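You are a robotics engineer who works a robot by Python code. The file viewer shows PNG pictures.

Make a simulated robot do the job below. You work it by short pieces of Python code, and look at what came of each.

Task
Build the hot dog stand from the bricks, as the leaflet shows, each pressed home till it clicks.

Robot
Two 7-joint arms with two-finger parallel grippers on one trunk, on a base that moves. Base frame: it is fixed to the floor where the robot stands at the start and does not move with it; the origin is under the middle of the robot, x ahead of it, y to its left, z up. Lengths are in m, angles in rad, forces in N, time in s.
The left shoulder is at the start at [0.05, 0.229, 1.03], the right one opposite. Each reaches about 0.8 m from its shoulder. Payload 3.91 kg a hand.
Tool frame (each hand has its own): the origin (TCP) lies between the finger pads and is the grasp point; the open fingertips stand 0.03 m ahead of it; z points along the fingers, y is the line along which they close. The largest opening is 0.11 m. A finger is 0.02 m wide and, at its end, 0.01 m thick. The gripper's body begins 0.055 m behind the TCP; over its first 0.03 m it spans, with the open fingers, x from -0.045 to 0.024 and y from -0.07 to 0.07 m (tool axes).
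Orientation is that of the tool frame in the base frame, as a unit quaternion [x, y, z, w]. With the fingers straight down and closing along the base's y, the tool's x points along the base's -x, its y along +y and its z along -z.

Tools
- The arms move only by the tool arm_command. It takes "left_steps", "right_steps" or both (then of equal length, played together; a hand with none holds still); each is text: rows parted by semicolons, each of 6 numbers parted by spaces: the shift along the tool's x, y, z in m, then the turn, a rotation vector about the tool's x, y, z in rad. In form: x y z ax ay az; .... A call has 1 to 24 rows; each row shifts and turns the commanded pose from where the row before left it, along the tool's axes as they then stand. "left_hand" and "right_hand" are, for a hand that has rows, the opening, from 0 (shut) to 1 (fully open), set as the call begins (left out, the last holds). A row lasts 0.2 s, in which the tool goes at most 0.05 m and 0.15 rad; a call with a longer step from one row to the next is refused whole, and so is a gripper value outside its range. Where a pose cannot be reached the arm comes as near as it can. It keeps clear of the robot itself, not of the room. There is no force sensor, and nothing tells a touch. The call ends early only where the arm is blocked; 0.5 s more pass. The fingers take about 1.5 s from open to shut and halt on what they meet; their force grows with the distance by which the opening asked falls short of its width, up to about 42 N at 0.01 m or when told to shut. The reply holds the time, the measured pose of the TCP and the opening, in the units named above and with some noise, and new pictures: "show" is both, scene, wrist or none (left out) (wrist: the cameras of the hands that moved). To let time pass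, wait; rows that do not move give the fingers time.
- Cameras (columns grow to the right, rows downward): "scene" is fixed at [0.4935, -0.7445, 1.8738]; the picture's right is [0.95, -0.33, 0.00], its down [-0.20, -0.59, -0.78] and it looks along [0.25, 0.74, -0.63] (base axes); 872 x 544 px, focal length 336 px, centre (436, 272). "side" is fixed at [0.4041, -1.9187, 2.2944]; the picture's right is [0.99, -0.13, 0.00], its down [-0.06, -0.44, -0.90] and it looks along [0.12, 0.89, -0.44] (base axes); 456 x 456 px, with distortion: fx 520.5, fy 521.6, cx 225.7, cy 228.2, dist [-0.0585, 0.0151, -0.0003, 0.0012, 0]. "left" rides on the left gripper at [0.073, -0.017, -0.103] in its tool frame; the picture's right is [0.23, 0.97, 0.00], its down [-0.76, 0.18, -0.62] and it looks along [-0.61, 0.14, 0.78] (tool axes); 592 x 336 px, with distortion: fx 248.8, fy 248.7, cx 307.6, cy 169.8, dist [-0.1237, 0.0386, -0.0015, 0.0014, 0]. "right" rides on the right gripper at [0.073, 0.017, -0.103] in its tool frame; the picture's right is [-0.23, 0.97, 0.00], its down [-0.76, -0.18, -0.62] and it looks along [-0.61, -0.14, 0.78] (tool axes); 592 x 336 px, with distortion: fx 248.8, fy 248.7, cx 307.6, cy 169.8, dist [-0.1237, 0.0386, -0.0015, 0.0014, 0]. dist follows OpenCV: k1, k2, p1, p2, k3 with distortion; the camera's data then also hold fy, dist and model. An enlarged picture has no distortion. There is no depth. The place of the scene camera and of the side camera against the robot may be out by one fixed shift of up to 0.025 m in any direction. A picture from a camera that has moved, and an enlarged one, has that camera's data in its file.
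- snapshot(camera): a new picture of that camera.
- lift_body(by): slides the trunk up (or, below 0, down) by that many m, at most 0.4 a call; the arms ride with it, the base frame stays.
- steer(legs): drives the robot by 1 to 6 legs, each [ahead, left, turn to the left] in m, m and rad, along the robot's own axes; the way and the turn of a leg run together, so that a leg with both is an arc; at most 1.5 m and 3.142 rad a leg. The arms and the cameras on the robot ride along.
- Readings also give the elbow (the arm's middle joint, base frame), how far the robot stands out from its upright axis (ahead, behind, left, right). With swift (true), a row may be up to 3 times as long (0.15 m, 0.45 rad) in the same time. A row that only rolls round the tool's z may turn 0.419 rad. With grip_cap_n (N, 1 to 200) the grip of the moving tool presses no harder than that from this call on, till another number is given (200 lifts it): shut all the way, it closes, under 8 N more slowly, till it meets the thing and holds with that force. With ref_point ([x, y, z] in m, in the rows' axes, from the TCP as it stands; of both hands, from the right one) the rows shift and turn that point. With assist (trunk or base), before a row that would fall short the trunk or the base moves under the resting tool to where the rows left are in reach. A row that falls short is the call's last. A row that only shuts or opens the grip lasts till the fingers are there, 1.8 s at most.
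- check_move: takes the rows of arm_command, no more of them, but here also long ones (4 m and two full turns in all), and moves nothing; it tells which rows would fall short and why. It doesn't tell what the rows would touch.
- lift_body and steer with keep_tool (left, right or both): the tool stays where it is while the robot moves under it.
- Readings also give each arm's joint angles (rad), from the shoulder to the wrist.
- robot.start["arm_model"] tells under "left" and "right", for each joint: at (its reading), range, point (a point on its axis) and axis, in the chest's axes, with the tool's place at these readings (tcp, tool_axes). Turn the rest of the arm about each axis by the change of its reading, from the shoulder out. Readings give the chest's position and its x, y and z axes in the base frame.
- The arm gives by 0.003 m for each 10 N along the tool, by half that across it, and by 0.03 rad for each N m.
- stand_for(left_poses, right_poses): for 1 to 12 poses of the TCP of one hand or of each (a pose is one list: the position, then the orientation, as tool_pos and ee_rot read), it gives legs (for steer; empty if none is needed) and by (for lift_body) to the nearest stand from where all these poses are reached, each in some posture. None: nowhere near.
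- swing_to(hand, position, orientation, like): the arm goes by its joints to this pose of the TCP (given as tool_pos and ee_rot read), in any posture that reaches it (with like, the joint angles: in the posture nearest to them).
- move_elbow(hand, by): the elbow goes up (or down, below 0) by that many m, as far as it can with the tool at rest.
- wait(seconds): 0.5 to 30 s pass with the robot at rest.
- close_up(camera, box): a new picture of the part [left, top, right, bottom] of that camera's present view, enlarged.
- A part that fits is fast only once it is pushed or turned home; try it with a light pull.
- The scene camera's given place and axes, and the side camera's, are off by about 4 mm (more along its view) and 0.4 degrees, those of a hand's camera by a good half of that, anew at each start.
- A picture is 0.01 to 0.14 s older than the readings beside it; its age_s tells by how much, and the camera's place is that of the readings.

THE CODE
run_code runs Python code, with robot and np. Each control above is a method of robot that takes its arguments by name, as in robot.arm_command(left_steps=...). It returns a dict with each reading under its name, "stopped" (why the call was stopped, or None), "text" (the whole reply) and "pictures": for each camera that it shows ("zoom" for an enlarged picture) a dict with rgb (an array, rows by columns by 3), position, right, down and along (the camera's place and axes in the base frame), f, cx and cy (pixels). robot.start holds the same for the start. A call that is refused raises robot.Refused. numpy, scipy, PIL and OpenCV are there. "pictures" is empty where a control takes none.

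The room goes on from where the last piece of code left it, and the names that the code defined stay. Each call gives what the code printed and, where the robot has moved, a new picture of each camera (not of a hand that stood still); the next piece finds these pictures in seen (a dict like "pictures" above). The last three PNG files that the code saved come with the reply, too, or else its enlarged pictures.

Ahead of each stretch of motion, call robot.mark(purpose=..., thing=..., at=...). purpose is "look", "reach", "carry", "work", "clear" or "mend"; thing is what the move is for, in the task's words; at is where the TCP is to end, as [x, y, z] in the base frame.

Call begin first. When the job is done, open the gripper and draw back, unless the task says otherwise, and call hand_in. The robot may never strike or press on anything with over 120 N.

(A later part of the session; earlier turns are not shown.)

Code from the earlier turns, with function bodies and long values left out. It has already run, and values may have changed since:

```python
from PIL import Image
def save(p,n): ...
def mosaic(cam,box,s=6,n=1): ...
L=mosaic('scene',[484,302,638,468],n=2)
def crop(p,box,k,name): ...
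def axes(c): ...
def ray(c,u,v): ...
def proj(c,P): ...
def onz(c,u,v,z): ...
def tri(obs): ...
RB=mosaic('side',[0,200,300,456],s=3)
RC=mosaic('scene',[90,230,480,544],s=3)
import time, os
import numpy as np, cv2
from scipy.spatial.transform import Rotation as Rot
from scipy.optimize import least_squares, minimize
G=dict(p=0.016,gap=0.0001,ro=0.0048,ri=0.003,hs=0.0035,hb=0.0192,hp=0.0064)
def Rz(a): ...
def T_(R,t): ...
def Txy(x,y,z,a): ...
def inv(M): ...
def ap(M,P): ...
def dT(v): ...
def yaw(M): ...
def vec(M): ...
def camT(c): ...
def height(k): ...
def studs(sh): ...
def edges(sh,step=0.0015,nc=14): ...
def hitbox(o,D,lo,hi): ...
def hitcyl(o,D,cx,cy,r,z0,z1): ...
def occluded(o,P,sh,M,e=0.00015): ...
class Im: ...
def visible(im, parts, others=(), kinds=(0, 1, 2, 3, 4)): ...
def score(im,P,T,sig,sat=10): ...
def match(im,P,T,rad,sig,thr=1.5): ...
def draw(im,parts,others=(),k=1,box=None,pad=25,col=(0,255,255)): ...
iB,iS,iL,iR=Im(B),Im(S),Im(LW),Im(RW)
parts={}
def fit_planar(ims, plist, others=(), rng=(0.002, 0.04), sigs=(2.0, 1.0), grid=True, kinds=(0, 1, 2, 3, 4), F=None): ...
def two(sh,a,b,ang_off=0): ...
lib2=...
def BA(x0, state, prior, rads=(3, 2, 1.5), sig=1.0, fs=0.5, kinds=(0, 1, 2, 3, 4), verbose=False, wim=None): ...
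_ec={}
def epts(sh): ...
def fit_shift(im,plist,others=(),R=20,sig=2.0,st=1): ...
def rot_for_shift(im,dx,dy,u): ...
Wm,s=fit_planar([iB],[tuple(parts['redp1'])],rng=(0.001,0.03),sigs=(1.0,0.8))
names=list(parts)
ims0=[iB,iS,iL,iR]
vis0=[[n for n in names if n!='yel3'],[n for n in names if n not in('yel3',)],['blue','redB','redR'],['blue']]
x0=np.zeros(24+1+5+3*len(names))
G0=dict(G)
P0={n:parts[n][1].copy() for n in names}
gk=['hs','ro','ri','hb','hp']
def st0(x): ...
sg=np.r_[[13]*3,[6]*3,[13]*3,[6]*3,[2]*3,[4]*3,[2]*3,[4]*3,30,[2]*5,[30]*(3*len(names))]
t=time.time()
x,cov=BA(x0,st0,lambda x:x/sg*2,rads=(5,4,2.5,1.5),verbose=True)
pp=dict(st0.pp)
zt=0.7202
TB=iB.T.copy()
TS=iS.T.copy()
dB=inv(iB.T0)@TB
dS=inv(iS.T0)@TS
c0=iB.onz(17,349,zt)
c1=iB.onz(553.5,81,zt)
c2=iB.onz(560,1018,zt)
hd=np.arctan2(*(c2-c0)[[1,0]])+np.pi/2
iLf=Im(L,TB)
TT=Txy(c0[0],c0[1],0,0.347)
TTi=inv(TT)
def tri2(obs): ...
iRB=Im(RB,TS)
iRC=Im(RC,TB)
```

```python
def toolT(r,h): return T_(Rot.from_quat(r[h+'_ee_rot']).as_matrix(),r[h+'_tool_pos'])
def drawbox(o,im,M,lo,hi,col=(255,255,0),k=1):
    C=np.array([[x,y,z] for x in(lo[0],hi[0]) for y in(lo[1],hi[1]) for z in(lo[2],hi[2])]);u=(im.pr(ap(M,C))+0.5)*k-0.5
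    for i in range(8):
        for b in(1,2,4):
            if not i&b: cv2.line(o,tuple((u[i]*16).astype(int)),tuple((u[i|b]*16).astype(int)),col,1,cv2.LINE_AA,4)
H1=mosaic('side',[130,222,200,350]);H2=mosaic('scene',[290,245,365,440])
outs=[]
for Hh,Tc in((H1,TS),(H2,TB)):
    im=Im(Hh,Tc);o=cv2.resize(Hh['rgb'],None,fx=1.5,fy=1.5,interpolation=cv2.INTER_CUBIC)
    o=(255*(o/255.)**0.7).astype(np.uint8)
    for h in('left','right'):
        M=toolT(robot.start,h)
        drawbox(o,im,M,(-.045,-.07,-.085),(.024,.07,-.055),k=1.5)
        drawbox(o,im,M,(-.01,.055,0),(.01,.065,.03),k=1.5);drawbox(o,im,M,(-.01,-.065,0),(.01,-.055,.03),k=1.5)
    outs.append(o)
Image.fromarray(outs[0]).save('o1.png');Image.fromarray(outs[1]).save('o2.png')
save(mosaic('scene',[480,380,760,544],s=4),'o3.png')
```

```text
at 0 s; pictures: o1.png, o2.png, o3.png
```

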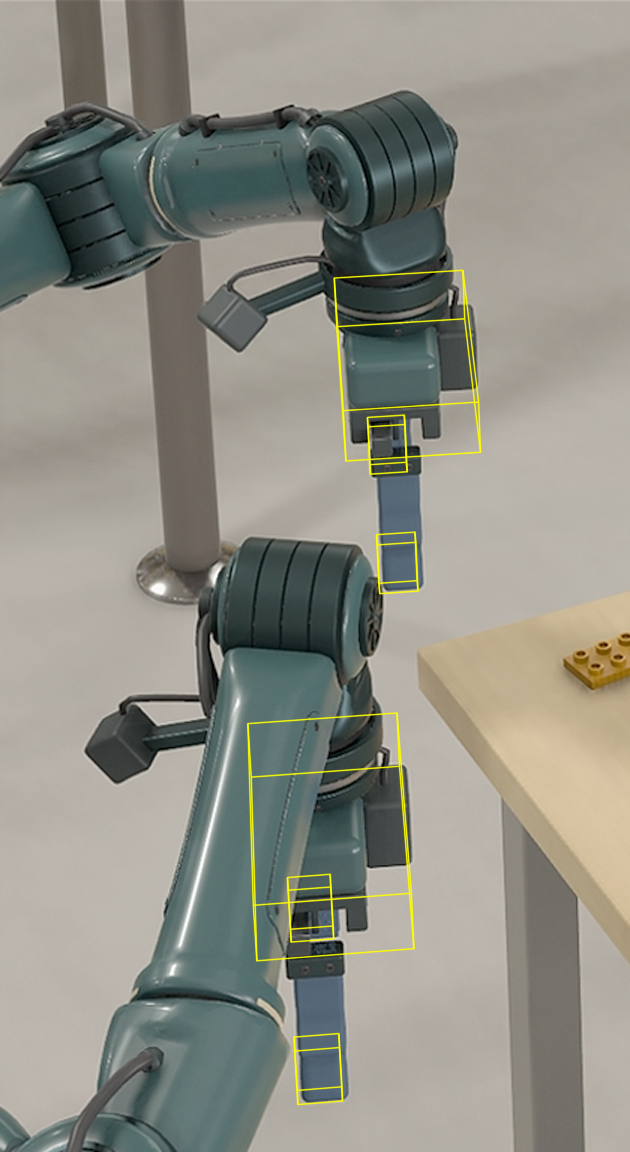

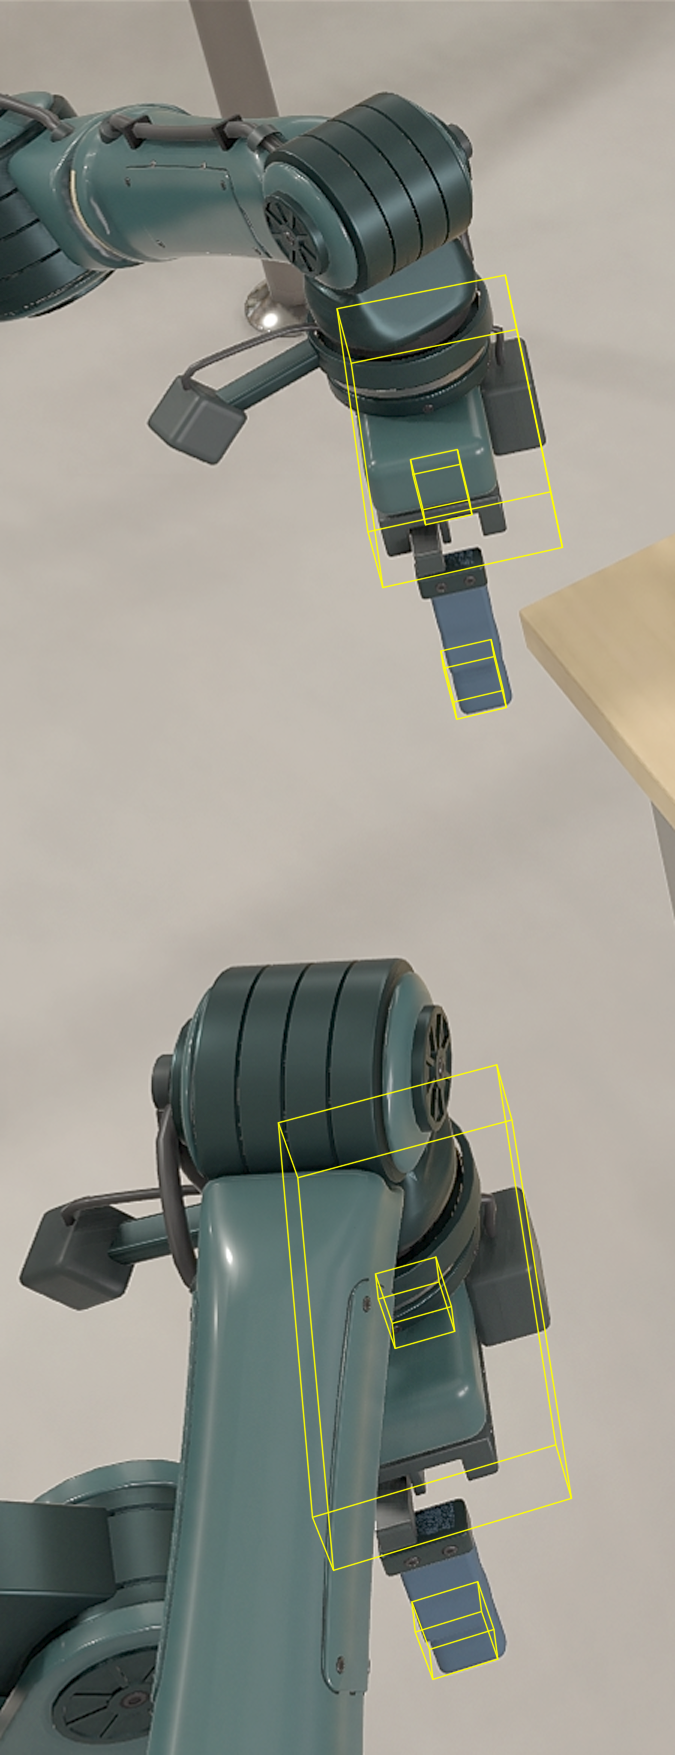

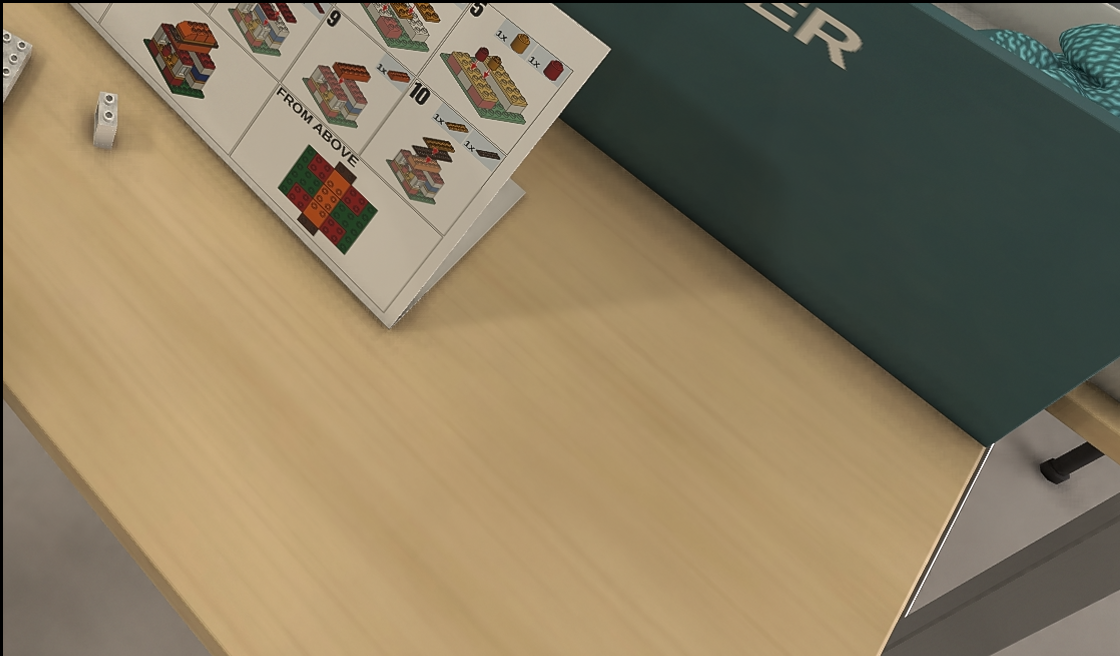

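```python
lib3=r'''
def fk(h,q,full=False):
    m=AM[h];M=np.eye(4);pts=[];axs=[]
    for i in range(7):
        a=np.array(m['axis'][i]);a=a/np.linalg.norm(a);p=np.array(m['point'][i])
        pts.append(M[:3,:3]@p+M[:3,3]);axs.append(M[:3,:3]@a)
        th=q[i]-m['at'][i];K=np.array([[0,-a[2],a[1]],[a[2],0,-a[0]],[-a[1],a[0],0]]);R=np.eye(3)+np.sin(th)*K+(1-np.cos(th))*K@K
        M=M@T_(R,p-R@p)
    E=M@T_(np.array(m['tool_axes']).T,m['tcp'])
    return (E,np.array(pts),np.array(axs)) if full else E
def ik(h,Tc,q0,it=80,mg=0.05):
    q=np.array(q0,float);rg=np.array(AM[h]['range']);lo=rg[:,0]+mg;hi=rg[:,1]-mg;mid=rg.mean(1)
    for k in range(it):
        E,p,a=fk(h,q,True)
        e=np.r_[Tc[:3,3]-E[:3,3],0.3*Rot.from_matrix(Tc[:3,:3]@E[:3,:3].T).as_rotvec()]
        if np.linalg.norm(e)<2e-4: break
        J=np.vstack([np.cross(a,E[:3,3]-p).T,0.3*a.T])
        for _ in range(3):
            dq=J.T@np.linalg.solve(J@J.T+1e-4*np.eye(6),e)
            blk=((q<=lo+1e-6)&(dq<0))|((q>=hi-1e-6)&(dq>0))
            if not blk.any():break
            J[:,blk]=0
        dq*=min(1,0.3/(np.abs(dq).max()+1e-9));q=np.clip(q+dq,lo,hi)
    return q,float(np.linalg.norm(e))
def down(az,lean=0):
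    # fingers down; az: heading of the tool's -x (the way the hand camera looks); lean>0 tips the hand's body toward the camera side
    return Rz(az)@Rot.from_rotvec([0,-lean,0]).as_matrix()@np.diag([-1.,1,-1])
'''
AM=robot.start['arm_model'];open('lib3.py','w').write(lib3);exec(lib3)
q0={h:np.array(robot.start[h+'_joint angles']) for h in('left','right')}
print(fk('left',q0['left'])[:3,3],down(0,0.3)[:,2])
tp={n:TTi@M for n,(sh,M) in pp.items()}
def tool_tab(x,y,zg,az,lean=0,g=0.025):
    R=down(np.radians(az),np.radians(lean));return T_(R,np.array([x,y,zt+zg])-R[:,2]*g)
for (sx,sy,cz) in[(-0.20,-0.35,1.03),(-0.17,-0.35,1.03),(-0.17,-0.30,1.0),(-0.2,-0.4,0.98)]:
    C=Txy(sx,sy,cz,0);print('stand',sx,sy,cz)
    for n,a in dict(g90=(0.085,-0.505,0.02,90),gm90=(0.085,-0.505,0.02,-90),g0=(0.085,-0.505,0.17,0),win1=(0.5065,-0.04,0.028,44,35),brown=(0.4645,-0.173,0.005,0),brown2=(0.43,-0.173,0.005,0),redp2=(0.48,-0.37,0.005,-4),redp2b=(0.45,-0.37,0.005,-4),yel3=(0.498,-0.563,0.005,60),slope2=(0.452,-0.46,0.01,57),slope1=(0.43,-0.265,0.01,-22),win2=(0.213,-0.807,0.03,-49),redR=(0.09,-0.2,0.01,0),yel1=(0.12,-0.06,0.005,8),yr=(0.45,-0.62,0.01,0)).items():
        Tt=inv(C)@tool_tab(*a);o=[]
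        for h in('left','right'):
            q,e=ik(h,Tt,q0[h]);w=ap(Tt,[0,0,-0.19]);o.append(f"{h} e={e:.3f} d={np.linalg.norm(w-AM[h]['point'][1]):.3f} q={np.round(q,1)}")
        print(f'{n:7s}',*o)
```

```text
[ 0.4352  0.2198 -0.0499] [ 0.2955  0.     -0.9553]
stand -0.2 -0.35 1.03
g90     left e=0.037 d=0.456 q=[ 0.8 -0.3 -1.2  1.5  0.7 -2.   3. ] right e=0.007 d=0.257 q=[ 2.1  0.5 -2.5  2.4 -1.7  0.8 -3. ]
gm90    left e=0.000 d=0.456 q=[ 1.3 -0.2 -1.6  1.6  1.3 -1.6  0.2] right e=0.000 d=0.257 q=[ 1.1  0.9 -1.4  2.4 -1.9  1.7 -0.1]
g0      left e=0.000 d=0.456 q=[ 1.6 -0.2 -1.4  1.6  1.6 -1.8  1.8] right e=0.000 d=0.258 q=[ 1.4  0.8 -1.1  2.4 -1.4  1.9 -1.5]
win1    left e=0.000 d=0.578 q=[ 1.3  0.4 -1.4  0.8  0.8 -1.3  1.3] right e=0.145 d=0.734 q=[ 1.3 -0.4 -1.4  0.5 -2.1  0.7 -2.9]
brown   left e=0.015 d=0.623 q=[ 1.4 -0.  -1.3  0.1  1.3 -1.4  0.1] right e=0.120 d=0.742 q=[ 1.4 -0.4 -1.4  0.4 -1.9  1.3 -2.4]
brown2  left e=0.000 d=0.589 q=[ 1.3  0.2 -1.3  0.7  1.3 -1.5  0.4] right e=0.099 d=0.714 q=[ 1.4 -0.4 -1.4  0.4 -1.9  1.3 -2.3]
redp2   left e=0.071 d=0.683 q=[ 1.4 -0.3 -1.4  0.1  1.3 -1.4  0.4] right e=0.055 d=0.670 q=[ 1.4 -0.1 -1.4  0.4 -1.9  1.4 -2.6]
redp2b  left e=0.045 d=0.656 q=[ 1.4 -0.3 -1.4  0.1  1.3 -1.4  0.4] right e=0.029 d=0.642 q=[ 1.4 -0.1 -1.4  0.4 -1.9  1.5 -2.5]
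yel3    left e=0.162 d=0.790 q=[ 1.4 -0.4 -1.7  0.4  1.6 -1.2  1.9] right e=0.241 d=0.654 q=[ 1.9  0.5 -2.4  1.2 -1.5  0.9 -3. ]
slope2  left e=0.074 d=0.696 q=[ 1.4 -0.4 -1.7  0.3  1.6 -1.3  1.7] right e=0.165 d=0.619 q=[ 1.7  0.4 -2.1  1.1 -1.5  1.1 -3. ]
slope1  left e=0.000 d=0.604 q=[ 1.4 -0.  -1.4  0.4  1.3 -1.5  0.1] right e=0.047 d=0.665 q=[ 1.4 -0.4 -1.6  0.3 -1.7  1.4 -2.1]
win2    left e=0.329 d=0.779 q=[ 1.3 -0.4 -1.4  0.9  1.1 -1.4  0.9] right e=0.000 d=0.434 q=[ 1.   1.4 -1.1  1.7 -1.7  1.5 -2. ]
redR    left e=0.000 d=0.267 q=[ 1.1  0.8 -1.4  2.4  1.2 -1.6  1.5] right e=0.000 d=0.457 q=[ 1.2 -0.2 -1.6  1.6 -1.9  1.6 -1.4]
yel1    left e=0.000 d=0.291 q=[ 1.   1.3 -1.3  2.3  1.3 -1.4  1.1] right e=0.165 d=0.592 q=[ 1.1 -0.4 -1.4  1.1 -2.   1.7 -1.5]
yr      left e=0.177 d=0.785 q=[ 1.5 -0.4 -1.8  0.5  1.6 -1.2  1. ] right e=0.005 d=0.607 q=[ 1.4  0.3 -1.6  0.5 -1.6  1.4 -3. ]
stand -0.17 -0.35 1.03
g90     left e=0.051 d=0.442 q=[ 0.7 -0.3 -1.2  1.6  0.6 -2.   3. ] right e=0.009 d=0.230 q=[ 2.   0.6 -2.4  2.5 -1.7  1.  -3. ]
gm90    left e=0.000 d=0.442 q=[ 1.3 -0.2 -1.6  1.7  1.3 -1.6  0.3] right e=0.009 d=0.230 q=[ 1.   0.8 -1.3  2.5 -2.   1.8 -0. ]
g0      left e=0.000 d=0.442 q=[ 1.6 -0.3 -1.4  1.7  1.6 -1.8  1.9] right e=0.009 d=0.231 q=[ 1.4  0.7 -1.   2.5 -1.3  2.  -1.4]
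win1    left e=0.000 d=0.548 q=[ 1.3  0.5 -1.4  1.   0.7 -1.3  1.4] right e=0.134 d=0.711 q=[ 1.3 -0.4 -1.4  0.5 -2.1  0.8 -2.9]
brown   left e=0.000 d=0.594 q=[ 1.3  0.2 -1.3  0.6  1.3 -1.5  0.4] right e=0.102 d=0.717 q=[ 1.4 -0.4 -1.4  0.4 -1.9  1.3 -2.3]
brown2  left e=0.000 d=0.560 q=[ 1.3  0.4 -1.3  1.   1.3 -1.5  0.6] right e=0.083 d=0.689 q=[ 1.4 -0.4 -1.4  0.5 -1.9  1.4 -2.3]
redp2   left e=0.045 d=0.656 q=[ 1.4 -0.3 -1.4  0.1  1.3 -1.4  0.4] right e=0.029 d=0.642 q=[ 1.4 -0.1 -1.4  0.4 -1.9  1.5 -2.5]
redp2b  left e=0.021 d=0.628 q=[ 1.4 -0.4 -1.4  0.1  1.3 -1.4  0.4] right e=0.002 d=0.614 q=[ 1.4 -0.3 -1.3  0.1 -1.9  1.4 -2.7]
yel3    left e=0.145 d=0.765 q=[ 1.5 -0.4 -1.8  0.4  1.6 -1.2  1.9] right e=0.170 d=0.625 q=[ 1.9  0.4 -2.4  1.3 -1.6  0.9 -3. ]
slope2  left e=0.054 d=0.670 q=[ 1.4 -0.4 -1.7  0.3  1.6 -1.3  1.7] right e=0.203 d=0.590 q=[ 1.7  0.5 -1.9  1.2 -1.7  1.3 -3. ]
slope1  left e=0.000 d=0.575 q=[ 1.3  0.1 -1.4  0.8  1.3 -1.5  0.3] right e=0.026 d=0.639 q=[ 1.4 -0.4 -1.6  0.3 -1.7  1.4 -2.1]
win2    left e=0.341 d=0.765 q=[ 1.3 -0.4 -1.4  0.9  1.1 -1.4  1. ] right e=0.000 d=0.409 q=[ 1.   1.5 -1.2  1.8 -1.7  1.4 -2. ]
redR    left e=0.001 d=0.240 q=[ 1.1  0.9 -1.5  2.5  1.2 -1.7  1.6] right e=0.000 d=0.442 q=[ 1.2 -0.2 -1.6  1.7 -1.9  1.7 -1.3]
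yel1    left e=0.000 d=0.263 q=[ 1.   1.4 -1.3  2.4  1.3 -1.4  1.1] right e=0.156 d=0.579 q=[ 1.1 -0.4 -1.4  1.2 -2.1  1.7 -1.5]
yr      left e=0.164 d=0.762 q=[ 1.5 -0.4 -1.8  0.5  1.6 -1.2  1. ] right e=0.000 d=0.578 q=[ 1.3  0.4 -1.2  0.8 -1.9  1.5 -2.8]
stand -0.17 -0.3 1.0
g90     left e=0.065 d=0.482 q=[ 0.7 -0.4 -1.2  1.5  0.7 -2.   3. ] right e=0.048 d=0.211 q=[ 2.2  0.6 -2.5  2.5 -1.7  0.9 -3. ]
gm90    left e=0.038 d=0.482 q=[ 1.2 -0.4 -1.5  1.5  1.2 -1.8  0.3] right e=0.025 d=0.211 q=[ 0.8  1.  -1.   2.5 -1.8  1.8 -0.2]
g0      left e=0.028 d=0.491 q=[ 1.9 -0.4 -1.4  1.4  1.8 -1.6  1.9] right e=0.008 d=0.232 q=[ 1.4  1.  -0.9  2.5 -1.2  2.  -1.6]
win1    left e=0.000 d=0.546 q=[ 1.4  0.4 -1.4  1.1  0.8 -1.4  1.5] right e=0.078 d=0.676 q=[ 1.4 -0.4 -1.4  0.5 -2.   0.8 -3. ]
brown   left e=0.000 d=0.596 q=[ 1.4  0.1 -1.3  0.6  1.3 -1.5  0.5] right e=0.069 d=0.687 q=[ 1.4 -0.4 -1.4  0.3 -1.8  1.4 -2.4]
brown2  left e=0.000 d=0.563 q=[ 1.4  0.3 -1.3  0.9  1.3 -1.6  0.6] right e=0.047 d=0.658 q=[ 1.4 -0.4 -1.4  0.4 -1.8  1.4 -2.4]
redp2   left e=0.068 d=0.673 q=[ 1.5 -0.4 -1.4  0.1  1.3 -1.4  0.5] right e=0.012 d=0.624 q=[ 1.4 -0.1 -1.3  0.4 -1.9  1.5 -2.6]
redp2b  left e=0.031 d=0.646 q=[ 1.5 -0.4 -1.6  0.3  1.5 -1.4  0.5] right e=0.000 d=0.595 q=[ 1.4  0.  -1.3  0.6 -1.9  1.6 -2.5]
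yel3    left e=0.175 d=0.792 q=[ 1.5 -0.4 -1.8  0.5  1.7 -1.2  2. ] right e=0.184 d=0.622 q=[ 2.   0.5 -2.5  1.4 -1.6  0.8 -3. ]
slope2  left e=0.081 d=0.694 q=[ 1.5 -0.4 -1.8  0.4  1.7 -1.3  1.8] right e=0.205 d=0.579 q=[ 1.7  0.6 -1.9  1.3 -1.7  1.3 -3. ]
slope1  left e=0.000 d=0.586 q=[ 1.4  0.  -1.4  0.7  1.3 -1.6  0.3] right e=0.001 d=0.613 q=[ 1.5 -0.4 -1.5  0.2 -1.7  1.5 -2.2]
win2    left e=0.422 d=0.809 q=[ 1.5 -0.4 -1.7  0.8  1.5 -1.3  1.2] right e=0.000 d=0.435 q=[ 1.   1.5 -1.1  1.7 -1.6  1.5 -2.1]
redR    left e=0.000 d=0.252 q=[ 1.2  0.6 -1.5  2.4  1.3 -1.7  1.8] right e=0.000 d=0.394 q=[ 1.3 -0.1 -1.5  1.9 -1.8  1.7 -1.2]
yel1    left e=0.000 d=0.248 q=[ 1.1  1.2 -1.3  2.4  1.3 -1.6  1.3] right e=0.068 d=0.530 q=[ 1.3 -0.4 -1.5  1.3 -1.8  1.6 -1.5]
yr      left e=0.204 d=0.793 q=[ 1.5 -0.4 -1.8  0.6  1.7 -1.2  1.1] right e=0.000 d=0.580 q=[ 1.3  0.5 -1.2  0.8 -1.9  1.6 -2.9]
stand -0.2 -0.4 0.98
g90     left e=0.071 d=0.409 q=[ 0.9 -0.1 -1.2  1.7  0.9 -2.   3. ] right e=0.007 d=0.267 q=[ 1.9  0.6 -2.   2.4 -1.6  1.3 -3. ]
gm90    left e=0.000 d=0.409 q=[ 1.4 -0.1 -1.5  1.8  1.4 -1.7  0.3] right e=0.000 d=0.267 q=[ 1.2  0.6 -1.3  2.4 -1.7  1.8  0.1]
g0      left e=0.000 d=0.427 q=[ 1.7 -0.1 -1.3  1.7  1.8 -1.8  1.9] right e=0.000 d=0.294 q=[ 1.6  0.6 -1.1  2.3 -1.2  2.  -1.4]
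win1    left e=0.000 d=0.572 q=[ 1.4  0.5 -1.3  0.8  0.8 -1.3  1.2] right e=0.188 d=0.761 q=[ 1.5 -0.4 -1.7  0.5 -1.8  0.7 -2.8]
brown   left e=0.004 d=0.616 q=[ 1.5  0.  -1.3  0.1  1.3 -1.5  0. ] right e=0.149 d=0.766 q=[ 1.5 -0.4 -1.4  0.4 -1.9  1.3 -2.3]
brown2  left e=0.000 d=0.581 q=[ 1.4  0.4 -1.3  0.8  1.3 -1.6  0.4] right e=0.132 d=0.739 q=[ 1.4 -0.4 -1.4  0.5 -1.9  1.4 -2.2]
redp2   left e=0.050 d=0.662 q=[ 1.5 -0.3 -1.4  0.1  1.3 -1.5  0.3] right e=0.066 d=0.682 q=[ 1.5 -0.2 -1.3  0.4 -1.9  1.5 -2.5]
redp2b  left e=0.024 d=0.633 q=[ 1.5 -0.3 -1.4  0.1  1.3 -1.5  0.3] right e=0.042 d=0.655 q=[ 1.5 -0.2 -1.3  0.4 -1.9  1.5 -2.5]
yel3    left e=0.176 d=0.758 q=[ 1.5 -0.4 -1.4  0.1  1.3 -1.4  1.7] right e=0.232 d=0.653 q=[ 1.9  0.5 -2.2  1.2 -1.5  1.1 -3. ]
slope2  left e=0.057 d=0.669 q=[ 1.5 -0.4 -1.4  0.1  1.3 -1.5  1.5] right e=0.173 d=0.626 q=[ 1.7  0.3 -1.9  1.1 -1.5  1.3 -3. ]
slope1  left e=0.000 d=0.589 q=[ 1.4  0.2 -1.3  0.7  1.3 -1.6  0.1] right e=0.069 d=0.686 q=[ 1.5 -0.4 -1.4  0.4 -1.8  1.4 -2. ]
win2    left e=0.249 d=0.732 q=[ 1.6 -0.4 -1.8  1.   1.7 -1.3  0.9] right e=0.000 d=0.405 q=[ 1.1  1.3 -1.1  1.8 -1.7  1.6 -1.8]
redR    left e=0.000 d=0.244 q=[ 1.2  1.1 -1.3  2.5  1.4 -1.7  1.4] right e=0.006 d=0.493 q=[ 1.5 -0.4 -1.6  1.4 -1.7  1.5 -1.4]
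yel1    left e=0.000 d=0.295 q=[ 1.1  1.5 -1.2  2.3  1.5 -1.5  0.9] right e=0.185 d=0.631 q=[ 1.4 -0.4 -1.5  1.1 -1.8  1.5 -1.4]
yr      left e=0.137 d=0.750 q=[ 1.5 -0.4 -1.7  0.4  1.7 -1.3  0.9] right e=0.000 d=0.601 q=[ 1.4  0.2 -1.3  0.5 -1.9  1.6 -2.9]
at 0 s; pictures: none, as the robot has not moved
```

```python
def ony(im,u,v,y):
    d=im.T[:3,:3]@np.array([(u-im.cx)/im.f,(v-im.cy)/im.f,1]);o=im.T[:3,3];return o+d*(y-o[1])/d[1]
o=cv2.resize(RB['rgb'],None,fx=1.6,fy=1.6,interpolation=cv2.INTER_CUBIC)
for y,col in((-0.12,(255,255,0)),(0.12,(0,255,255))):
    for x in np.arange(-0.1,0.31,0.05):
        for z in np.arange(0.4,0.81,0.05):
            u=iRB.pr([x,y,z])[0]*1.6;cv2.circle(o,tuple(u.astype(int)),4 if abs(z-0.7)<1e-3 or abs(x)<1e-3 else 2,col,-1)
Image.fromarray(o[500:1228,100:900]).save('o1.png')
rs=[robot.snapshot(camera='left') for i in range(8)]
print(rs[0].keys())
print(np.array([r['left_tool_pos']+r['left_ee_rot'] for r in rs]) if 'left_tool_pos' in rs[0] else rs[0]['text'])
print(np.array([np.r_[r['pictures']['left']['position'],r['pictures']['left']['along']] for r in rs]))
```

```text
dict_keys(['stopped', 'text', 'taken', 'pictures'])
taken
[[ 0.3631  0.2016  1.0823  0.6067  0.1432 -0.782 ]
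 [ 0.3631  0.2016  1.0823  0.6067  0.1432 -0.782 ]
 [ 0.3631  0.2016  1.0823  0.6067  0.1432 -0.782 ]
 [ 0.3631  0.2016  1.0823  0.6067  0.1432 -0.782 ]
 [ 0.3631  0.2016  1.0823  0.6067  0.1432 -0.782 ]
 [ 0.3631  0.2016  1.0823  0.6067  0.1432 -0.782 ]
 [ 0.3631  0.2016  1.0823  0.6067  0.1432 -0.782 ]
 [ 0.3631  0.2016  1.0823  0.6067  0.1432 -0.782 ]]
at 0 s; pictures: o1.png
```

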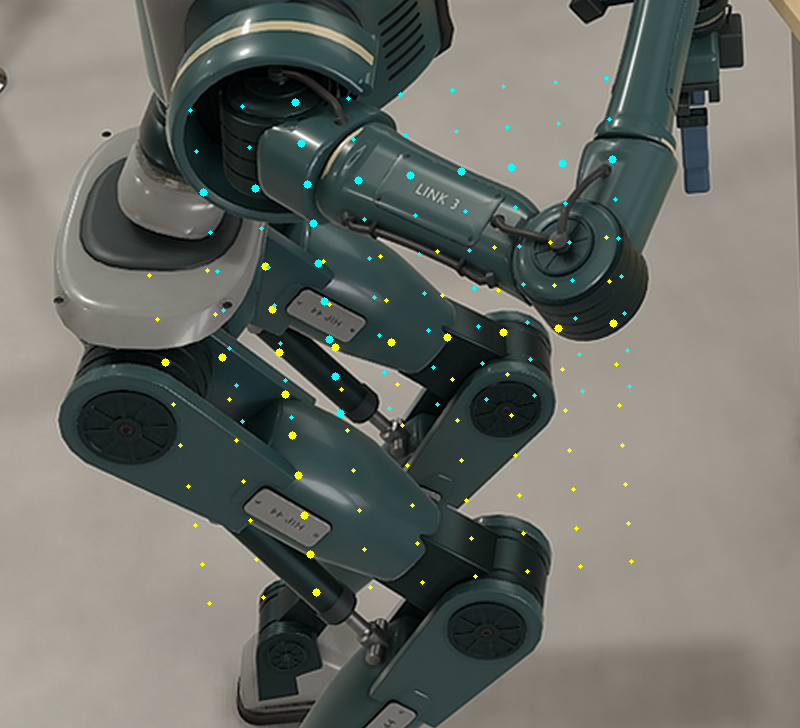

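```python
A=TT@Txy(-0.245,-0.475,0,np.radians(-15))
th=yaw(A);V=np.array([[np.sin(th),-(1-np.cos(th))],[1-np.cos(th),np.sin(th)]])/th
leg=list(np.linalg.solve(V,A[:2,3]))+[th];print(A[:2,3],leg)
robot.mark(purpose='reach',thing='white 2x2 brick',at=[float(v) for v in ap(A,[0.435,0.22,0.981])])
r=robot.steer(legs=[[float(v) for v in leg]]);print(r['text']);last=r
print(inv(TT)@toolT(r,'left'),inv(TT)@toolT(r,'right'))
```

```text
[ 0.3824 -0.0827] [np.float64(0.3786890256037696), np.float64(-0.09894414039690462), 0.08520061220085053]
time: 2.6
left_tool_pos: [0.7964, 0.1729, 0.9821]
left_ee_rot: [-0.042, 0.999, -0.001, 0.0]
left_opening: 0.1098
left_joint angles: [1.583, 0.806, -1.126, 1.801, 1.689, -2.011, 1.023]
left_elbow: [0.6205, 0.3798, 1.0424]
right_tool_pos: [0.775, -0.217, 0.9615]
right_ee_rot: [-0.042, 0.999, 0.0, 0.0]
right_opening: 0.1101
right_joint angles: [1.494, 0.733, -1.058, 2.019, -1.414, 2.011, -1.834]
right_elbow: [0.7054, -0.4779, 1.0223]
trunk travel left (down, up): [-0.25, 0.253]
robot x, y, heading: [0.3797, -0.0827, 0.09]
stands out: [0.482, 0.295, 0.511, 0.493]
chest position: [0.3802, -0.083, 1.0305]
chest axes: [[0.9964, 0.0851, 0.0003], [-0.0851, 0.9964, 0.0001], [-0.0003, -0.0001, 1.0]]
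[[-0.9656  0.2599 -0.0006  0.2312]
 [ 0.2599  0.9656 -0.0019 -0.3754]
 [ 0.0001 -0.002  -1.      0.9821]
 [ 0.      0.      0.      1.    ]] [[-0.9656  0.2599  0.      0.0785]
 [ 0.2599  0.9656  0.     -0.7348]
 [ 0.      0.     -1.      0.9615]
 [ 0.      0.      0.      1.    ]]
at 3 s; pictures: scene, right, left, side
```

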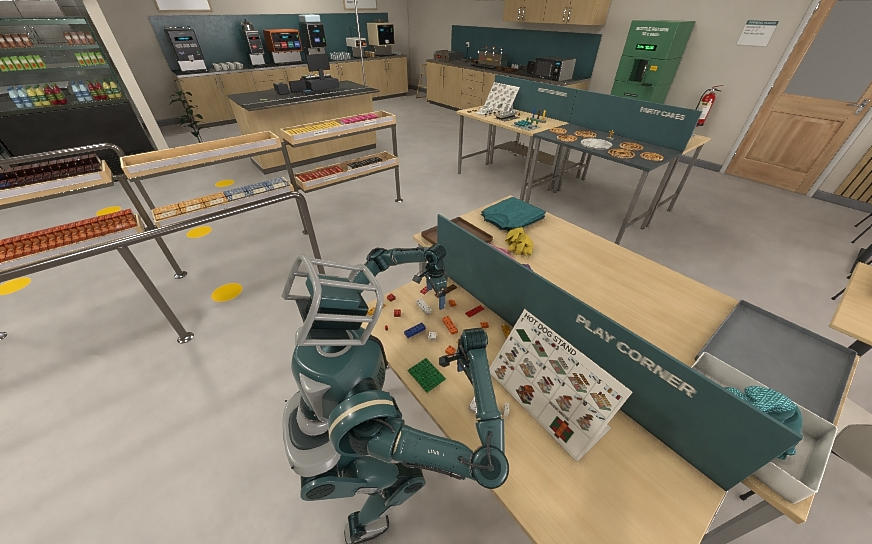

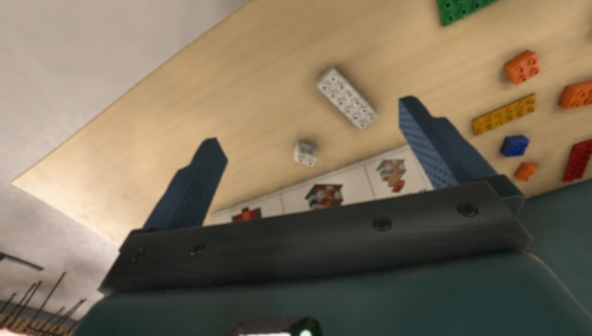

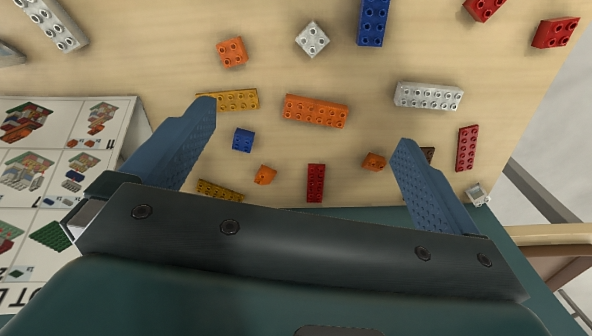

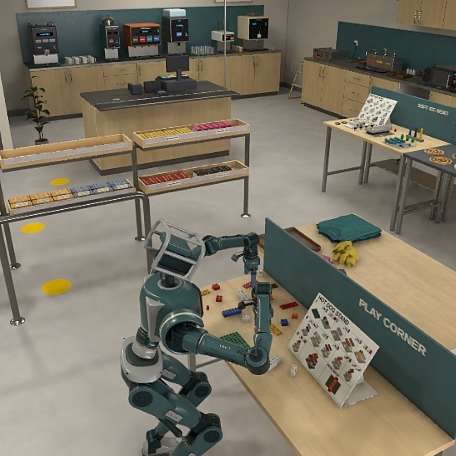

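```python
lib4=r'''
CAMS={'scene':(872,544,336,436,272),'side':(456,456,521,225.7,228.2),'left':(592,336,248.8,307.6,169.8),'right':(592,336,248.8,307.6,169.8)}
def zoom(cam,box):
    return robot.close_up(camera=cam,box=[float(v) for v in box])['pictures']['zoom']
def mos(cam,box,s=3):
    W,H,f0,cx0,cy0=CAMS[cam];x0,y0,x1,y1=box
    x0=max(0,x0);y0=max(0,y0);x1=min(W,x1);y1=min(H,y1)
    tw,th=W/s,H/s
    def starts(a,b,t,M):
        if b-a<=t: return [min(max(0,(a+b-t)/2),M-t)]
        k=int(np.ceil((b-a-t)/(t*0.75)))+1
        return [min(max(0,v),M-t) for v in np.linspace(a,b-t,k)]
    Z=[zoom(cam,[xx,yy,xx+tw,yy+th]) for yy in starts(y0,y1,th,H) for xx in starts(x0,x1,tw,W)]
    if len(Z)==1: return Z[0]
    f=f0*s
    ex=np.array([[-z['cx']*f/z['f'],-z['cy']*f/z['f'],(W-z['cx'])*f/z['f'],(H-z['cy'])*f/z['f']] for z in Z])
    cx,cy=-ex[:,0].min(),-ex[:,1].min();OW,OH=int(ex[:,2].max()+cx),int(ex[:,3].max()+cy)
    out=np.zeros((OH,OW,3),np.float32);cnt=np.zeros((OH,OW),np.float32)
    yy,xx=np.mgrid[0:H,0:W];wt=np.clip(np.minimum(np.minimum(xx,W-1-xx),np.minimum(yy,H-1-yy))-1.5,0,40).astype(np.float32)
    for z in Z:
        sc=f/z['f'];M=np.array([[sc,0,(cx-0.5)-(z['cx']-0.5)*sc],[0,sc,(cy-0.5)-(z['cy']-0.5)*sc]])
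        w=cv2.warpAffine(z['rgb'].astype(np.float32),M,(OW,OH),flags=cv2.INTER_CUBIC);m=cv2.warpAffine(wt,M,(OW,OH))
        ov=(m>1)&(cnt>1)
        if ov.sum()>200: w*=((out[ov]/cnt[ov][:,None]).mean(0)/w[ov].mean(0))
        out+=w*m[...,None];cnt+=m
    out/=np.maximum(cnt,1e-6)[...,None]
    g=150/max(np.percentile(out[cnt>0].mean(1),75),1);out*=np.clip(g,0.7,1.4)
    c={k:z[k] for k in('position','right','down','along')};c.update(f=f,cx=cx,cy=cy,rgb=np.clip(out,0,255).astype(np.uint8));return c
def hand_occ(op):
    # boxes in the tool frame that hide things from a hand camera
    w=op/2
    return [('box',(-.0115,w-.0005,-.05),(.0115,w+.011,.031)),('box',(-.0115,-w-.011,-.05),(.0115,-w+.0005,.031)),
            ('box',(-.0115,w,-.05),(.0115,w+.017,.008)),('box',(-.0115,-w-.017,-.05),(.0115,-w,.008)),
            ('box',(-.015,w,-.065),(.015,w+.018,-.038)),('box',(-.015,-w-.018,-.065),(.015,-w,-.038)),
            ('box',(-.026,-.058,-.12),(.026,.058,-.053))]
'''
open('lib4.py','w').write(lib4);exec(lib4)
L1=mos('left',[0,0,592,230],s=3);R1=mos('right',[250,0,592,200],s=3)
save(L1,'o1.png');save(R1,'o2.png')
Mt={h:inv(toolT(robot.start,h))@camT(robot.start['pictures'][h]) for h in('left','right')}
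for h,c in(('left',L1),('right',R1)): print(Mt[h],inv(toolT(last,h))@camT(c))
```

```text
[[ 0.2286 -0.7614 -0.6067  0.0719]
 [ 0.9735  0.1782  0.1432 -0.0187]
 [-0.0009 -0.6233  0.782  -0.1011]
 [ 0.      0.      0.      1.    ]] [[ 0.2294 -0.7619 -0.6057  0.0718]
 [ 0.9733  0.178   0.1447 -0.0185]
 [-0.0024 -0.6228  0.7824 -0.101 ]
 [ 0.      0.      0.      1.    ]]
[[-0.2286 -0.7599 -0.6086  0.0717]
 [ 0.9735 -0.1789 -0.1423  0.0169]
 [-0.0008 -0.625   0.7806 -0.1017]
 [ 0.      0.      0.      1.    ]] [[-0.2255 -0.7608 -0.6085  0.073 ]
 [ 0.9742 -0.1769 -0.1399  0.0156]
 [-0.0012 -0.6244  0.7811 -0.1029]
 [ 0.      0.      0.      1.    ]]
at 3 s; pictures: o1.png, o2.png
```

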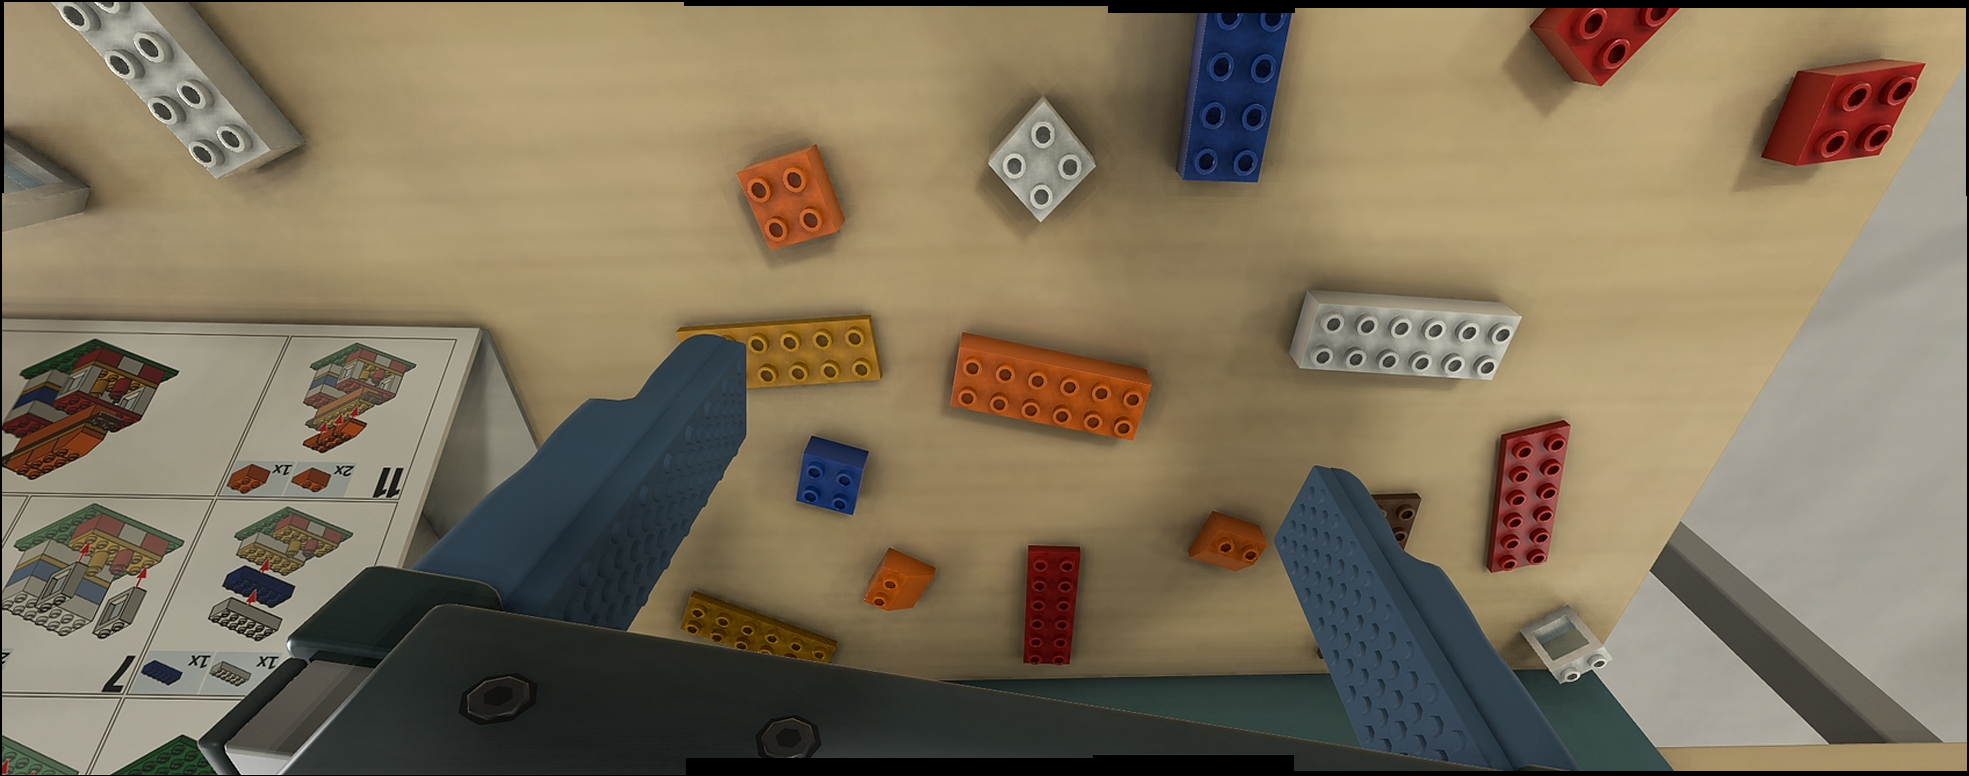

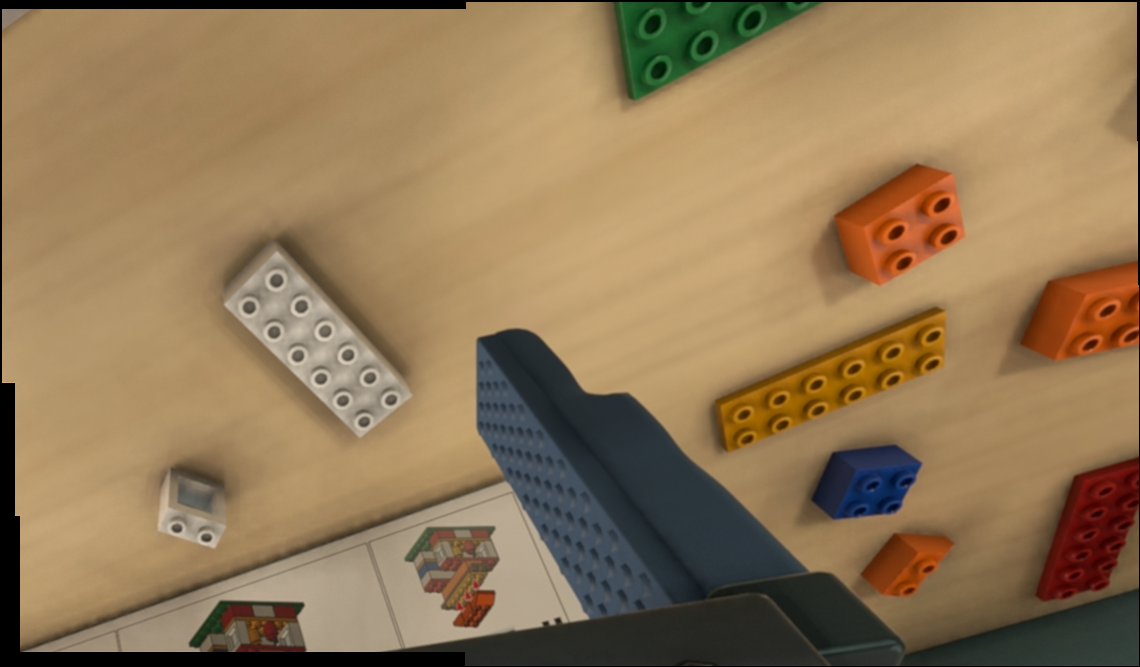

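```python
NOM={'left':T_(Mt['left'][:3,:3],[0.073,-0.017,-0.103]),'right':T_(Mt['right'][:3,:3],[0.073,0.017,-0.103])}
NOM['left'][:3,3]=[0.0719,-0.0185,-0.1012];NOM['right'][:3,3]=[0.0722,0.0165,-0.1022]
iL1,iR1=Im(L1),Im(R1)
for im,h in((iL1,'left'),(iR1,'right'),(iL,'left'),(iR,'right')):
    Tt=im.T0@inv(NOM[h]);im.occ=[(b,Tt) for b in hand_occ(0.11)]
for im,ns in((iL1,['white22','orange6','white1','redp2','redA']),(iR1,['white2','orange22','yel2'])):
    for n in ns: print(n,fit_shift(im,[pp[n]],R=16,sig=1.5,st=1))
Image.fromarray(draw(iL1,list(pp.values()),k=1)).save('o1.png')
```

```text
white22 (np.float64(0.6830548988359616), np.float64(-1.0), np.float64(-3.0))
orange6 (np.float64(0.6128266906290369), np.float64(-1.0), np.float64(-2.0))
white1 (np.float64(0.6160287844830947), np.float64(1.0), np.float64(-3.0))
redp2 (np.float64(0.6221451048188741), np.float64(0.0), np.float64(0.0))
redA (np.float64(0.7013729168899291), np.float64(5.0), np.float64(-5.0))
white2 (np.float64(0.6116263098113562), np.float64(-6.0), np.float64(-4.0))
orange22 (np.float64(0.5797619215846076), np.float64(-6.0), np.float64(-5.0))
yel2 (np.float64(0.6707190411111145), np.float64(-5.0), np.float64(-4.0))
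at 3 s; pictures: o1.png
```

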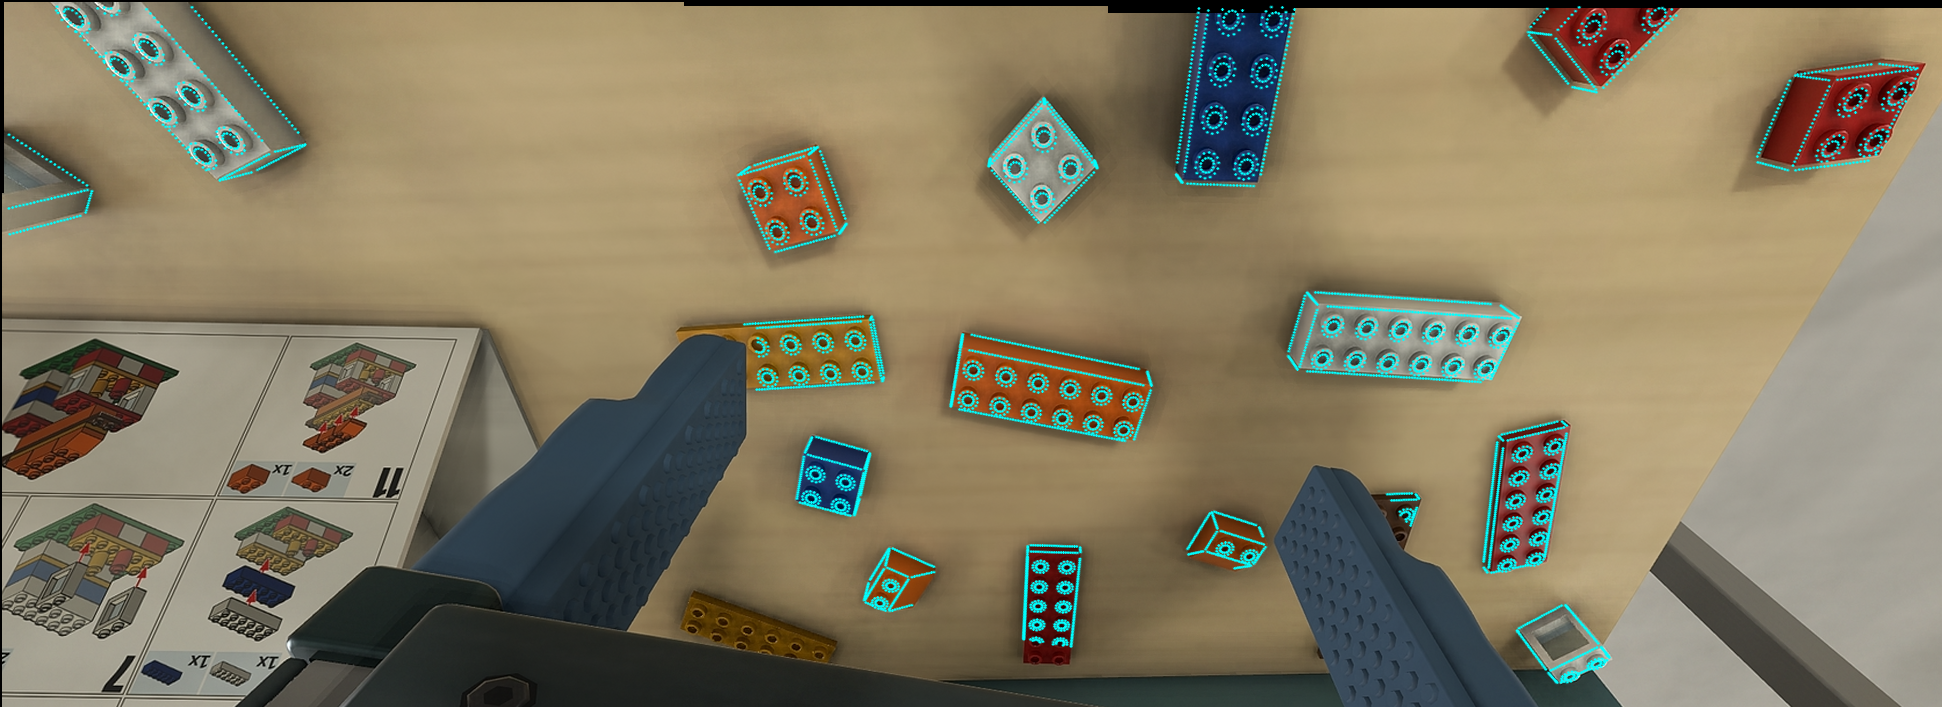

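```python
lib5=r'''
def skewlog(M):
    R=M[:3,:3];return np.r_[M[:3,3],0.5*np.array([R[2,1]-R[1,2],R[0,2]-R[2,0],R[1,0]-R[0,1]])]
def dTf(v):
    w=v[3:6];th=np.sqrt(w@w);K=np.array([[0,-w[2],w[1]],[w[2],0,-w[0]],[-w[1],w[0],0]])
    R=np.eye(3)+K+0.5*K@K if th<1e-5 else np.eye(3)+np.sin(th)/th*K+(1-np.cos(th))/th**2*K@K
    return T_(R,v[:3])
def BA2(x0,state,prior,rads=(4,3,2,1.5),sig=1.0,fs=0.5,kinds=(0,1,2,3,4),gk=(),verbose=False,its=3,W0=0.15):
    x=np.array(x0,float);n=len(x);m=len(gk)
    for rad in rads:
        st=state(x);C=[]
        for a,(im,Tc,pl,oth) in enumerate(st):
            im.T=Tc;P,T,K,I,ok=visible(im,pl,oth,getattr(im,'kinds',kinds))
            if len(P)==0: continue
            k=getattr(im,'k',1.0)
            u,nn,g,w=match(im,P,T,rad*k,sig*getattr(im,'sg',1.0));idx=np.where(ok)[0]
            off=np.cumsum([0]+[len(epts(sh)) for sh,M in pl])
            for b in range(len(pl)):
                s=g&(I==b)
                if s.sum()>3: C.append((a,b,idx[s]-off[b],u[s],nn[s],w[s]**2*getattr(im,'w',1.0)*W0,k))
        rel=[inv(st[a][1])@st[a][2][b][1] for a,b,*_ in C];D=np.zeros((len(C),6,n));reli=[inv(r) for r in rel]
        p0=np.atleast_1d(prior(x));Jp=np.zeros((len(p0),n))
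        for j in range(n):
            xx=x.copy();xx[j]+=1e-3;s2=state(xx);Ti=[inv(s[1]) for s in s2]
            for c,(a,b,*_) in enumerate(C): D[c,:,j]=skewlog(reli[c]@Ti[a]@s2[a][2][b][1])*1e3
            Jp[:,j]=(np.atleast_1d(prior(xx))-p0)*1e3
        for it in range(its):
            st=state(x);H=np.zeros((n+m,n+m));g=np.zeros(n+m);stats={}
            p0=np.atleast_1d(prior(x));H[:n,:n]+=Jp.T@Jp;g[:n]+=Jp.T@p0;H[n:,n:]+=np.eye(m)*0.5
            for c,(a,b,idx,u,nn,w,k) in enumerate(C):
                im,Tc,pl,_=st[a];sh,M=pl[b];Mr=inv(Tc)@M;Pl=epts(sh)[idx];q=ap(Mr,Pl)
                r=(im.cx+im.f*q[:,0]/q[:,2]-u[:,0])*nn[:,0]+(im.cy+im.f*q[:,1]/q[:,2]-u[:,1])*nn[:,1]
                dq=im.f*np.stack([nn[:,0]/q[:,2],nn[:,1]/q[:,2],-(nn[:,0]*q[:,0]+nn[:,1]*q[:,1])/q[:,2]**2],1)@Mr[:3,:3]
                J=np.hstack([dq,np.cross(Pl,dq)])@D[c]
                for key in gk:
                    old=G[key];G[key]=old+1e-5;dP=(epts(sh)[idx]-Pl)/1e-5*1e-3;G[key]=old
                    J=np.hstack([J,(dq*dP).sum(1)[:,None]])
                f=fs*k;ww=w/f**2/(1+(r/f)**2)
                H+=J.T@(J*ww[:,None]);g+=J.T@(ww*r);stats[(a,b)]=(len(r),round(float(np.median(np.abs(r))),2))
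            dx=-np.linalg.solve(H+1e-9*np.eye(n+m),g);x=x+dx[:n]
            for i,key in enumerate(gk): G[key]=float(G[key]+dx[n+i]*1e-3)
    for im,Tc,pl,oth in state(x): im.T=Tc
    if verbose: print('BA',stats)
    BA2.stats=stats
    return x,np.linalg.inv(H+1e-9*np.eye(n+m))
'''
open('lib5.py','w').write(lib5);exec(lib5)
def hand_occ(op):
    w=op/2
    return [('box',(-.0112,w-.0005,-.05),(.0112,w+.0105,.0305)),('box',(-.0112,-w-.0105,-.05),(.0112,-w+.0005,.0305)),
            ('box',(-.0112,w,-.05),(.0112,w+.016,.008)),('box',(-.0112,-w-.016,-.05),(.0112,-w,.008)),
            ('box',(-.015,w,-.065),(.015,w+.018,-.038)),('box',(-.015,-w-.018,-.065),(.015,-w,-.038)),
            ('box',(-.026,-.058,-.12),(.0245,.058,-.0555))]
for im,h in((iL1,'left'),(iR1,'right'),(iL,'left'),(iR,'right')):
    Tt=im.T0@inv(NOM[h]);im.occ=[(b,Tt) for b in hand_occ(0.11)]
iB.kinds=iS.kinds=(0,1,2,4)
P0={n:pp[n][1].copy() for n in names};SH={n:pp[n][0] for n in names}
ims1=[iB,iS,iL,iR,iL1,iR1];hs_=[None,None,0,1,0,1]
vis1=[[n for n in names],[n for n in names if n!='yel3'],['blue','redB','redR'],['blue'],[n for n in names if n not in('green','yel1','redR','brown')],['white2','win2','green','orange22','yel2','blue22','slope2','redp2','orange6']]
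def st1(x):
    p_={n:(SH[n],T_(np.eye(3),[0,0,x[48]*1e-3])@P0[n]@Txy(x[49+3*i]*1e-3,x[50+3*i]*1e-3,0,x[51+3*i]*1e-2)) for i,n in enumerate(names)}
    st1.pp=p_;o=[]
    for j,im in enumerate(ims1):
        Tc=im.T0@dTf(x[6*j:6*j+6]*1e-3)
        if hs_[j] is not None: Tc=Tc@dTf(x[36+6*hs_[j]:42+6*hs_[j]]*1e-3)
        o.append((im,Tc,[p_[n] for n in vis1[j]],[]))
    return o
x1=np.zeros(49+3*len(names));x1[:6]=vec(dB)*1e3;x1[6:12]=vec(dS)*1e3;x1[12:18]=x[12:18];x1[18:24]=x[18:24]
x1[27:30]=rot_for_shift(iL1,0,-2,(1000,350))*1e3;x1[33:36]=rot_for_shift(iR1,-6,-4,(600,350))*1e3
sg1=np.r_[[13]*3,[6]*3,[13]*3,[6]*3,([0.7]*3+[2]*3)*4,([1.5]*3+[3]*3)*2,30,[30]*(3*len(names))]
t=time.time()
x1,cov=BA2(x1,st1,lambda x:x/sg1,rads=(4,3,2.5,2,1.5),gk=('hs','ri','ro','hb','hp','gap'),verbose=False);st1(x1)
print(time.time()-t,x1[:48].reshape(8,6),x1[48],G,sep='\n')
print({(a,vis1[a][b]):v for (a,b),v in BA2.stats.items() if a>1})
Image.fromarray(draw(iL1,[st1.pp[n] for n in vis1[4]],k=2,box=[650,50,1550,680])).save('o1.png')
```

```text
Traceback (most recent call last):
  File "code20", line 69, in <module>
    x1=np.zeros(49+3*len(names));x1[:6]=vec(dB)*1e3;x1[6:12]=vec(dS)*1e3;x1[12:18]=x[12:18];x1[18:24]=x[18:24]
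                                                                                   ~^^^^^^^
IndexError: invalid index to scalar variable.
at 3 s; pictures: none, as the robot has not moved
```

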